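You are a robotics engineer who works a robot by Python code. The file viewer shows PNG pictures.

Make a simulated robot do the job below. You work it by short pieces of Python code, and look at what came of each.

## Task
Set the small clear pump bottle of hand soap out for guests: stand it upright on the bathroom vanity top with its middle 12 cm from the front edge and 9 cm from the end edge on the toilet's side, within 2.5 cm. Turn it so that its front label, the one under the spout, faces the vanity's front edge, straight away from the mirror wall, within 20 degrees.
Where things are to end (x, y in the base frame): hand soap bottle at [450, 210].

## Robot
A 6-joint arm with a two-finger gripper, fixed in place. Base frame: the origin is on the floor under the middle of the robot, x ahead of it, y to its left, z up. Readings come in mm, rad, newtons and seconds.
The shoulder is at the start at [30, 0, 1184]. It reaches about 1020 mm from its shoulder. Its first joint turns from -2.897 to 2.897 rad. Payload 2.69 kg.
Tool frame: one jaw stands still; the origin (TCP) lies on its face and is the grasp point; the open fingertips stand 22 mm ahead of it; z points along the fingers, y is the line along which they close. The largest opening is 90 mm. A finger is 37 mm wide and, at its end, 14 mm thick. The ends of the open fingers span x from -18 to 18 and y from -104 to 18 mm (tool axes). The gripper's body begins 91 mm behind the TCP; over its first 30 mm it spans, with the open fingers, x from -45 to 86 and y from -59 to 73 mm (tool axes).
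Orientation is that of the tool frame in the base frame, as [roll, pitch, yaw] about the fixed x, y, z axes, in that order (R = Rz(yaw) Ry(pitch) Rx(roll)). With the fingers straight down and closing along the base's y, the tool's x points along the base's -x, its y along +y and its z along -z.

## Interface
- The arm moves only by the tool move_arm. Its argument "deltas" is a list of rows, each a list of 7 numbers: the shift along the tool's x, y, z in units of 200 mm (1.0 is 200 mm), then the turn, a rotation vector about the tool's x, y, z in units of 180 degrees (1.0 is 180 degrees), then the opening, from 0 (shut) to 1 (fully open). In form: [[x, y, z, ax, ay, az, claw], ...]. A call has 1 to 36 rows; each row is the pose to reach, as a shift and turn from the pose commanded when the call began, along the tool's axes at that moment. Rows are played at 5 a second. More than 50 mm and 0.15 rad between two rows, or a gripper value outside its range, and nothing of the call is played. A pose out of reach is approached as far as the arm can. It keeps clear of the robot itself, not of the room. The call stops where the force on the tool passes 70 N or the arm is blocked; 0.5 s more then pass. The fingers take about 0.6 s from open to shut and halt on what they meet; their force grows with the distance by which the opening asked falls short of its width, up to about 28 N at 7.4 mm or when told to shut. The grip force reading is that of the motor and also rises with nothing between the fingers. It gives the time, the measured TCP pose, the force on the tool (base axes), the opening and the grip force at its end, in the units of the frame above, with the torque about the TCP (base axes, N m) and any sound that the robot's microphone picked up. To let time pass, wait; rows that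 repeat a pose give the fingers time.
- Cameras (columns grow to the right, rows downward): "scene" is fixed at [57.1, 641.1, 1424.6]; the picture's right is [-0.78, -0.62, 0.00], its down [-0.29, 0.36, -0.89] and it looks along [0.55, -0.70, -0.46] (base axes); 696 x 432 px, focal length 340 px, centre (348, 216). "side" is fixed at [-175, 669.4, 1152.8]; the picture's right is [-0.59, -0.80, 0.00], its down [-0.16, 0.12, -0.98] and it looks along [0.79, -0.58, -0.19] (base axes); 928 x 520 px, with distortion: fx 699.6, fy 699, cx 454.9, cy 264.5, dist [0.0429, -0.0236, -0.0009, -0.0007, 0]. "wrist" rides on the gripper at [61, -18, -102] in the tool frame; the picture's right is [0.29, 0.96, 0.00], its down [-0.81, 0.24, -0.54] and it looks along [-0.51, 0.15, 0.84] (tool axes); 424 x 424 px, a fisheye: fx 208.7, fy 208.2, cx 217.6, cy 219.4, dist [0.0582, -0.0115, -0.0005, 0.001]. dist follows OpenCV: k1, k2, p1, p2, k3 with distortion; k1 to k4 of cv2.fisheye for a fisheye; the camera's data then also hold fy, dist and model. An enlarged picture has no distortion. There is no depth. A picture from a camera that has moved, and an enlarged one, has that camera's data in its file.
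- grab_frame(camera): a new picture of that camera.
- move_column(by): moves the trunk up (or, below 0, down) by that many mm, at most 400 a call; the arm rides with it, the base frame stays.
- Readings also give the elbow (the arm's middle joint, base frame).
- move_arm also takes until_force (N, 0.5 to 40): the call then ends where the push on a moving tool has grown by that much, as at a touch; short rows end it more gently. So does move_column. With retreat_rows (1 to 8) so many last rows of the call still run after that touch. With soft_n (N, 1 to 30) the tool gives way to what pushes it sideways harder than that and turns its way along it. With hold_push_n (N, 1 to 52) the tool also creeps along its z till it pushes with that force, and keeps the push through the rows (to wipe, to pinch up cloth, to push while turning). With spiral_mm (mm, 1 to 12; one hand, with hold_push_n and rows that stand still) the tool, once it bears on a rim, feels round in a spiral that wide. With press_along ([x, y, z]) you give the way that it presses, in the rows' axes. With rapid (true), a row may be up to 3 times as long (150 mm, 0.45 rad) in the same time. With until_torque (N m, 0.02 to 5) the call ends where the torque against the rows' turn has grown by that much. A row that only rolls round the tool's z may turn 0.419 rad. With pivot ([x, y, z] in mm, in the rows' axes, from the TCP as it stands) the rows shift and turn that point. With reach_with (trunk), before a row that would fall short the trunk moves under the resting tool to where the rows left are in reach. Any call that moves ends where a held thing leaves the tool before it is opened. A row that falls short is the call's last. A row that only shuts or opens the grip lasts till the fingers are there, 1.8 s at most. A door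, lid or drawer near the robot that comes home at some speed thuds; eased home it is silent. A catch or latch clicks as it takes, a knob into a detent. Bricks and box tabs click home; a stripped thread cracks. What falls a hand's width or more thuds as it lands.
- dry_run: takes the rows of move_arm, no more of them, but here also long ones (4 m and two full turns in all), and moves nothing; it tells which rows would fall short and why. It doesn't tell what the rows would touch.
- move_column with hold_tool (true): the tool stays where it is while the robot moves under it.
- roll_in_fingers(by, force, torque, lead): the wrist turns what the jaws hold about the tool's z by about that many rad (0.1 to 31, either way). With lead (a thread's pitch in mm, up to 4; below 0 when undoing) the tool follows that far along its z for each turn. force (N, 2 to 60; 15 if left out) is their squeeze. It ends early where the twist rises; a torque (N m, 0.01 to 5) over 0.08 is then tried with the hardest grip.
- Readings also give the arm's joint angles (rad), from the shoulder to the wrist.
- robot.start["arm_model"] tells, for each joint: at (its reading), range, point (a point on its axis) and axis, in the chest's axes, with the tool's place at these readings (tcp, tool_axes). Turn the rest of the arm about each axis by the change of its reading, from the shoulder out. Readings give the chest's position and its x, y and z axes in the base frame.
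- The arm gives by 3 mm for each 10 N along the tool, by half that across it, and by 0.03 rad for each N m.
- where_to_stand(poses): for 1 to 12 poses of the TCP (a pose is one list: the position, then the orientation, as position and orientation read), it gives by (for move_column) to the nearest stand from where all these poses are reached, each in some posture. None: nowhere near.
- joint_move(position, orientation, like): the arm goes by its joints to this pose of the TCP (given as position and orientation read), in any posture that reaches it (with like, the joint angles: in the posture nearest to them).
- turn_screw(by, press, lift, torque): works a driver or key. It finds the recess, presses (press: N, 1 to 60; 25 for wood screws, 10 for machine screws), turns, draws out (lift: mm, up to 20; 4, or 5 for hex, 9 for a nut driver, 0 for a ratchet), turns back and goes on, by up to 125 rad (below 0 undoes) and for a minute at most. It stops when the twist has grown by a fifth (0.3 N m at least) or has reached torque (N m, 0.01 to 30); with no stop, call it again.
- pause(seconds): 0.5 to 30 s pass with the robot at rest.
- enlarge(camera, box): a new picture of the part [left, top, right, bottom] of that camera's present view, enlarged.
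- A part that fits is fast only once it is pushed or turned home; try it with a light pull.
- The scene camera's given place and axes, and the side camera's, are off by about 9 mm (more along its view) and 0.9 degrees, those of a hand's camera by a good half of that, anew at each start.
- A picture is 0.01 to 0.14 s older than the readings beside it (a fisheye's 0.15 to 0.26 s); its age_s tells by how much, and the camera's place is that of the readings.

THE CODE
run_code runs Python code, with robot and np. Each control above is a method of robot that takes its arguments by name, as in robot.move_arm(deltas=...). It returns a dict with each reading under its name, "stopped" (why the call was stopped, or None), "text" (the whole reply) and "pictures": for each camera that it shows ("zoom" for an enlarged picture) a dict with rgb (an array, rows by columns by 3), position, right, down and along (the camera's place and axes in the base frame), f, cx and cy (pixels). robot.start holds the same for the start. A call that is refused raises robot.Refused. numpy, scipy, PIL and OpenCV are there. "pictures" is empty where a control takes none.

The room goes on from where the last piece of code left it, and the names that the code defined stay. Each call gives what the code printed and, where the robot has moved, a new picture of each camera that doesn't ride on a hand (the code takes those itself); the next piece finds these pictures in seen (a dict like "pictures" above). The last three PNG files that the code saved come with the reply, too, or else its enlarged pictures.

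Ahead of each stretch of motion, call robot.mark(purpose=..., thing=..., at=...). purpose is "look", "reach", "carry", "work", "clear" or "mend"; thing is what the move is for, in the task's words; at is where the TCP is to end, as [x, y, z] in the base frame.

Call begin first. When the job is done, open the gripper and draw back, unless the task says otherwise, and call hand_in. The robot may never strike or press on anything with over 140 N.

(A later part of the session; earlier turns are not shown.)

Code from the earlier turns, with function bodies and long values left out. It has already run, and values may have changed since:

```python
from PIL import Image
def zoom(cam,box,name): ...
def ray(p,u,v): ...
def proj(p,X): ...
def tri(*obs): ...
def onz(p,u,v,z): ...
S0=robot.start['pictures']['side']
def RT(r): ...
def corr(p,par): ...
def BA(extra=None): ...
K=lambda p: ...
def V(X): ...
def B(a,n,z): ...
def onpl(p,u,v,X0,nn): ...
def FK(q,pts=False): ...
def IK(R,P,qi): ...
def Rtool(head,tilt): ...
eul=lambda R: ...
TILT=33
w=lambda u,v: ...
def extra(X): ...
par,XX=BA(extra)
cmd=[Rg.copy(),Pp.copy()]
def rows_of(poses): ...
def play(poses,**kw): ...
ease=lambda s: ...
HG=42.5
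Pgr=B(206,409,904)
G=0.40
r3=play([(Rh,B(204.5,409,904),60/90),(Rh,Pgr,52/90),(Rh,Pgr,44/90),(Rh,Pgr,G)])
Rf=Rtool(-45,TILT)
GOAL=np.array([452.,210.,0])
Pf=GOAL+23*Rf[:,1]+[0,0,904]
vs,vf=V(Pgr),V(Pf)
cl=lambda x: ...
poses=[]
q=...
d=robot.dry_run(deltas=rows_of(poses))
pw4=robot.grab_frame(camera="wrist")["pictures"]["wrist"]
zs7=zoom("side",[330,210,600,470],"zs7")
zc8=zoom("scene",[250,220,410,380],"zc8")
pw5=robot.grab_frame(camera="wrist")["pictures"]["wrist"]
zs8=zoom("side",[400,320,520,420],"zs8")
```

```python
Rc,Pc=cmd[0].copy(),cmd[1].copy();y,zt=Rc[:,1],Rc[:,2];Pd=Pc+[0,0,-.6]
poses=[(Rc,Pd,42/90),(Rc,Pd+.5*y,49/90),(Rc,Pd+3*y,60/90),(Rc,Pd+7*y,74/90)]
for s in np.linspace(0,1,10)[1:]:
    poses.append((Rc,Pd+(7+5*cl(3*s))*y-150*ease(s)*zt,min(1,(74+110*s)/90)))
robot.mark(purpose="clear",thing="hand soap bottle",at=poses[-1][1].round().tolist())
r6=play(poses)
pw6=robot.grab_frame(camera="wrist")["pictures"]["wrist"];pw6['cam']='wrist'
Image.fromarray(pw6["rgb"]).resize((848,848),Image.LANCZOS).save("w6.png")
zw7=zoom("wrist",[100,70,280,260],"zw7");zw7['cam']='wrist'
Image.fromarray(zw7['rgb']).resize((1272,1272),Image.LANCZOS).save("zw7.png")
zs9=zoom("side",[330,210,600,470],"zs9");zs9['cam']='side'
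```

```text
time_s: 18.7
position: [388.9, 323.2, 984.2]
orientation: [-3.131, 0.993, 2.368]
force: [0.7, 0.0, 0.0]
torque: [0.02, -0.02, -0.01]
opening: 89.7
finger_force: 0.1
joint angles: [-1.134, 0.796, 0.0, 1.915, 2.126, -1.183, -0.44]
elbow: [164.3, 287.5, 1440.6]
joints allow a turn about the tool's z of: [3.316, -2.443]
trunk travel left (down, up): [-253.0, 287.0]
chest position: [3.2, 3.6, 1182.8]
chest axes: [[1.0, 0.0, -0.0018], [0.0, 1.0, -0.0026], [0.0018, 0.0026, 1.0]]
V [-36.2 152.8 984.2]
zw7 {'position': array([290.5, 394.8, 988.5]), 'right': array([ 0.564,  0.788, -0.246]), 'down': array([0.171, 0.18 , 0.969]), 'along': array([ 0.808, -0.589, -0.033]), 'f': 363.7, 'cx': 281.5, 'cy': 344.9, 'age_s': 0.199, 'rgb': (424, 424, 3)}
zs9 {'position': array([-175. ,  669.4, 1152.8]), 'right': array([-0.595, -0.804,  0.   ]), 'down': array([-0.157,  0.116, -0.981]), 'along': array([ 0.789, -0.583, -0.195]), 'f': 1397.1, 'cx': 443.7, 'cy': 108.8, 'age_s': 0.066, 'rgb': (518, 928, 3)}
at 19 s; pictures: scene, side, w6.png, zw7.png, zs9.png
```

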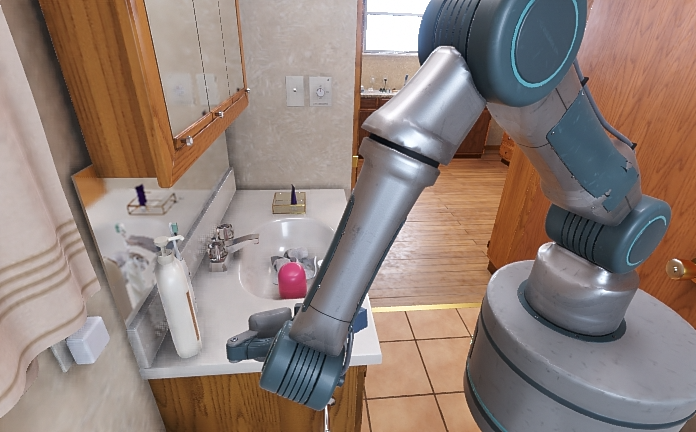

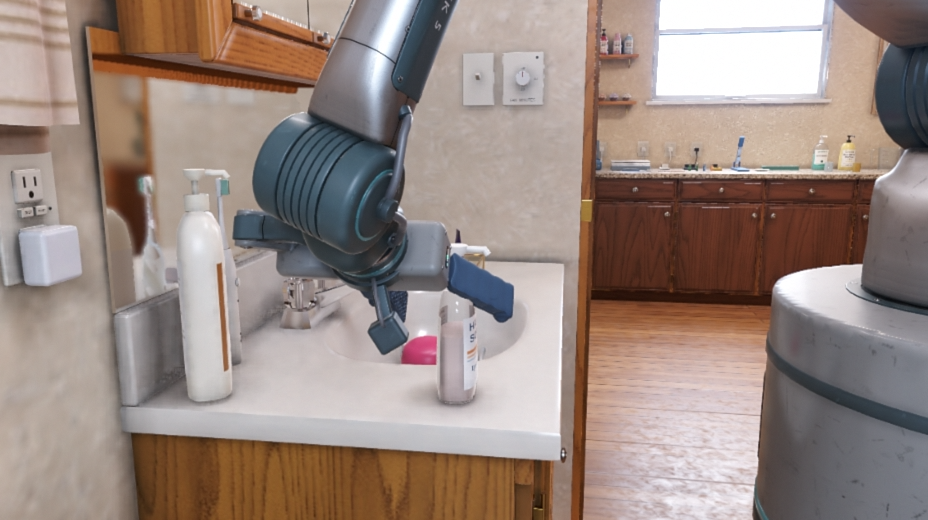

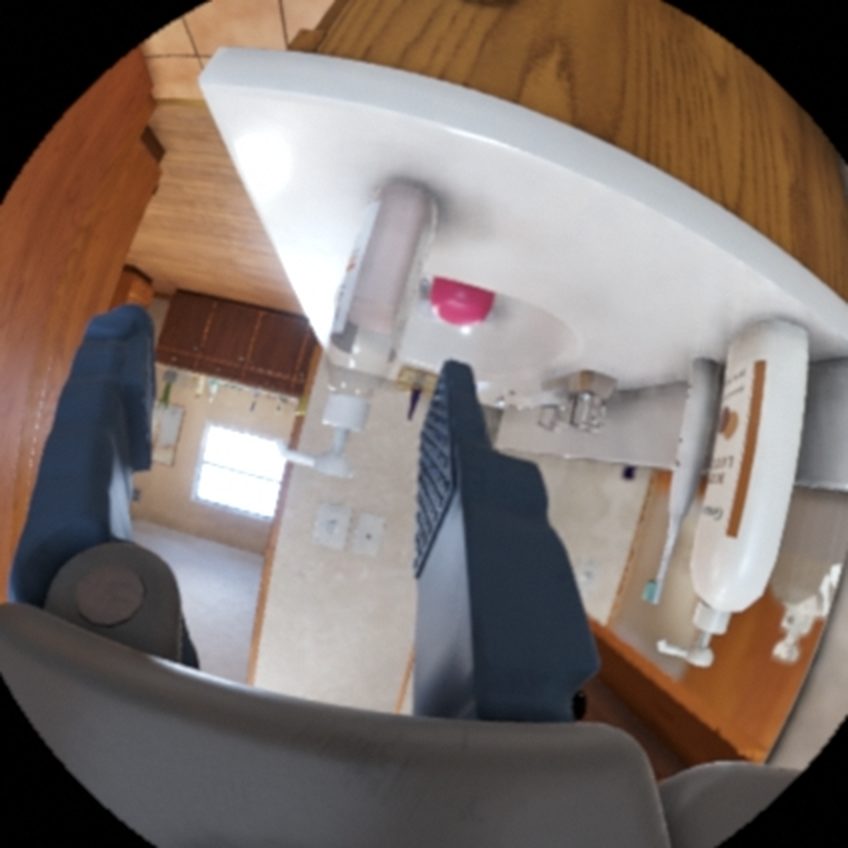

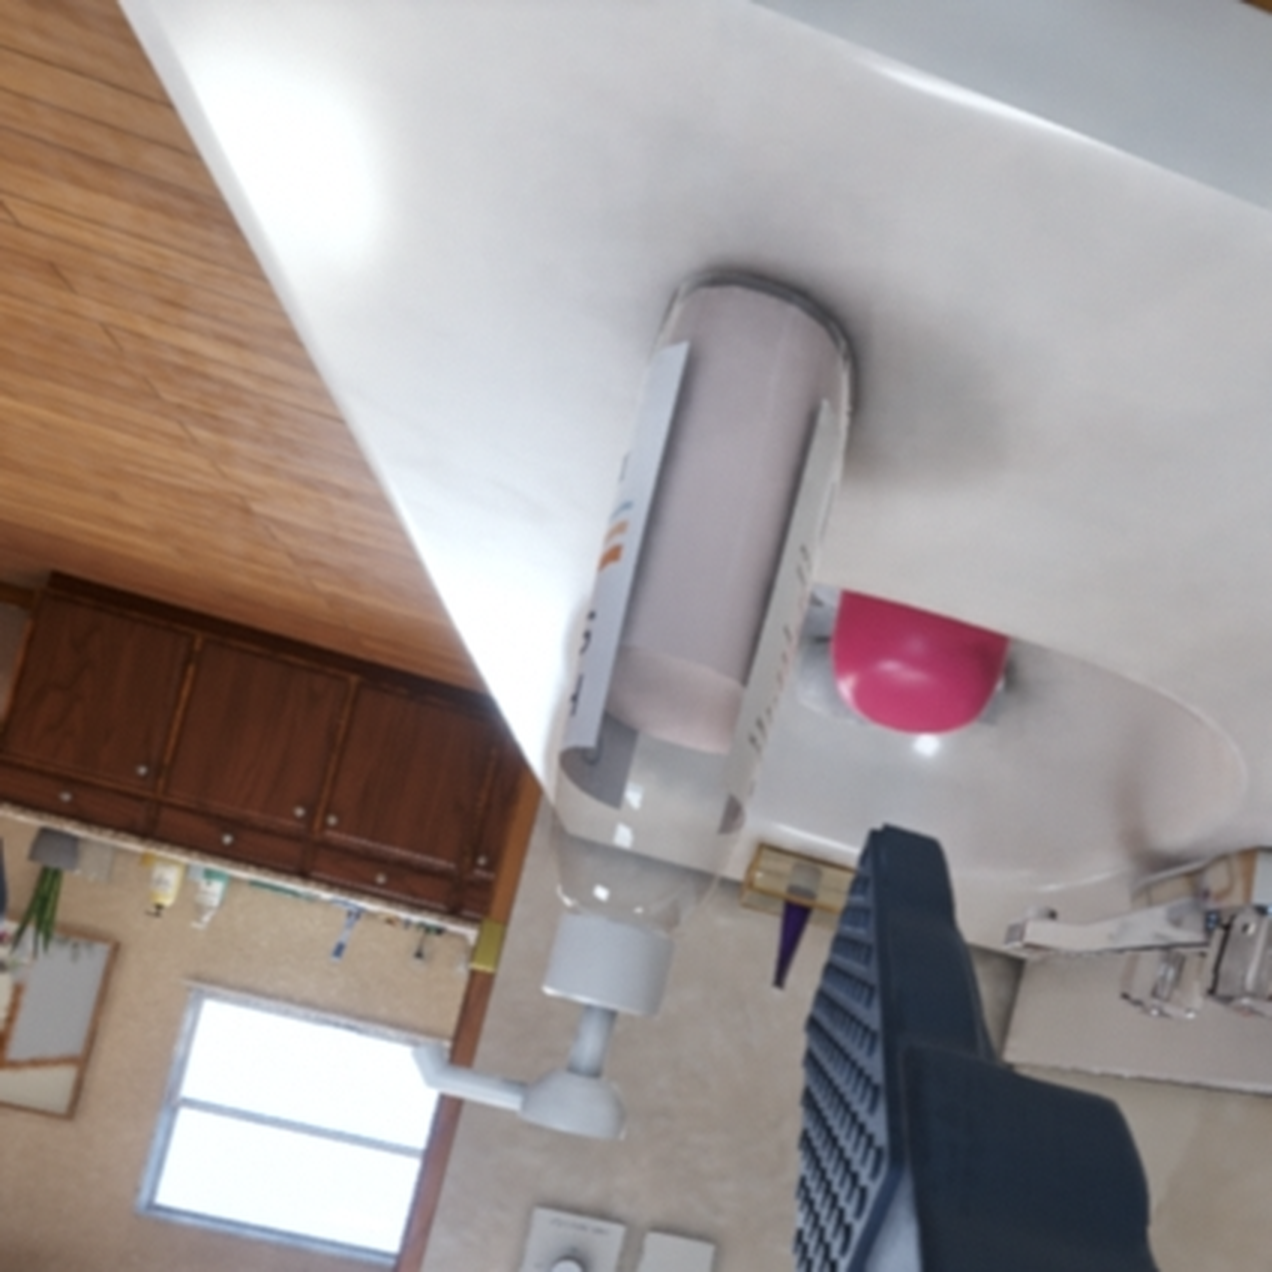

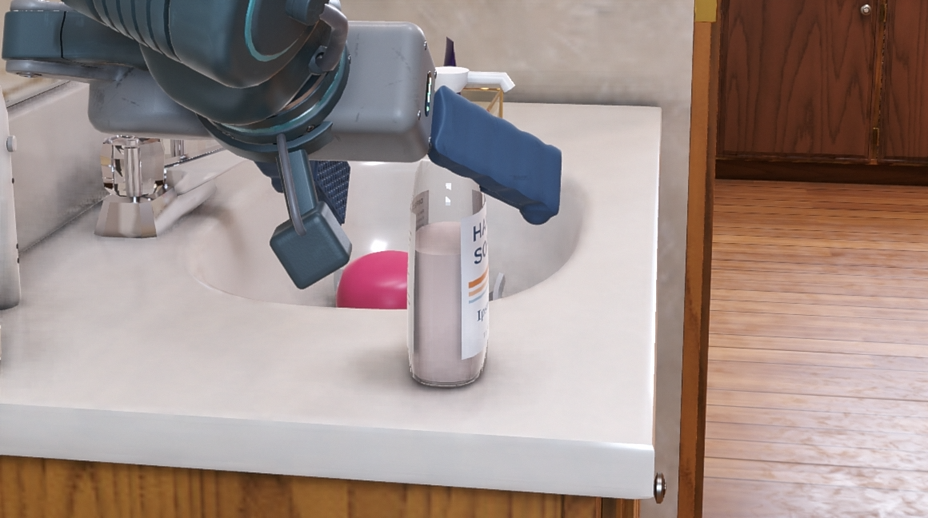

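```python
w7=lambda u,v:(K(zw7),(u+.5)/3-.5,(v+.5)/3-.5)
h,e=tri((K(zs9),450,69),w7(571,1123));print('head',h,V(h),e)
sp,e=tri((K(zs9),507,74),w7(428,1086));print('spout',sp,V(sp),e,np.degrees(np.arctan2(*(sp-h)[[1,0]])))
zt_=XX['cornerT'][2]
print('base near end',V(onz(*w7(770,280),zt_)),V(onz(K(zs9),446,387,zt_)))
print('label edges',V(onz(*w7(688,342),858.5)),V(onz(*w7(823,400),858.5)))
print('front edge',[V(onz(*w7(*uv),zt_)) for uv in [(120,0),(330,380),(500,712)]])
print('corner',V(onz(K(pw6),99.5,39,zt_)),V(onz(K(zs9),653,445,zt_)))
a=S0['rgb'];b=seen['side']['rgb']
Image.fromarray(np.concatenate([a[150:420,150:560],b[150:420,150:560]],1)).resize((1640,540),Image.LANCZOS).save('cmp.png')
```

```text
head [ 451.8  209.3 1018.2] [  88.9  116.7 1018.2] [0.5, 0.5]
spout [ 428.   187.8 1016.6] [  87.2   84.7 1016.6] [0.1, 0.1] -137.9065613834594
base near end [ 59.8 116.4 839.5] [ 61.9 116.2 839.5]
label edges [ 57.3 104.1 858.5] [ 61.3 132.4 858.5]
front edge [array([ 47.3,  -1.8, 839.5]), array([161.5,  -0.7, 839.5]), array([500. ,  -6.6, 839.5])]
corner [ -3.   -0.3 839.5] [  0.8  -0.9 839.5]
at 19 s; pictures: cmp.png
```

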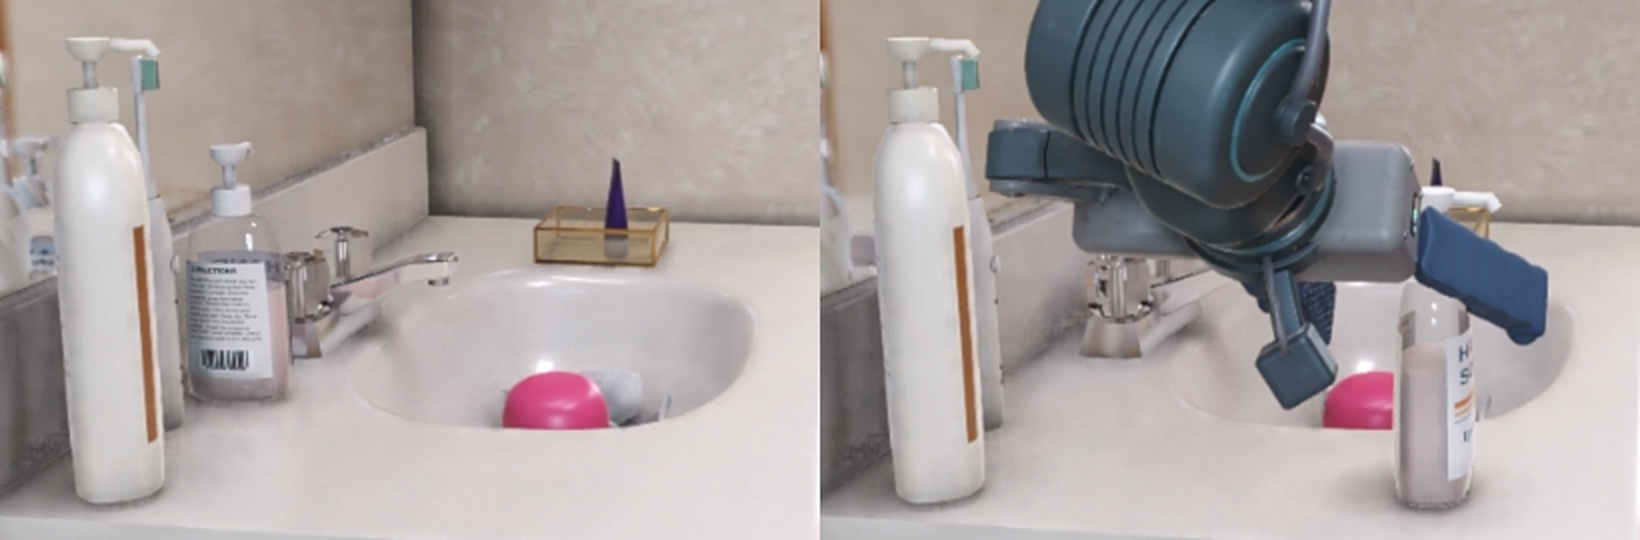

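Request:
hand_in()

```text
Handed in.
```

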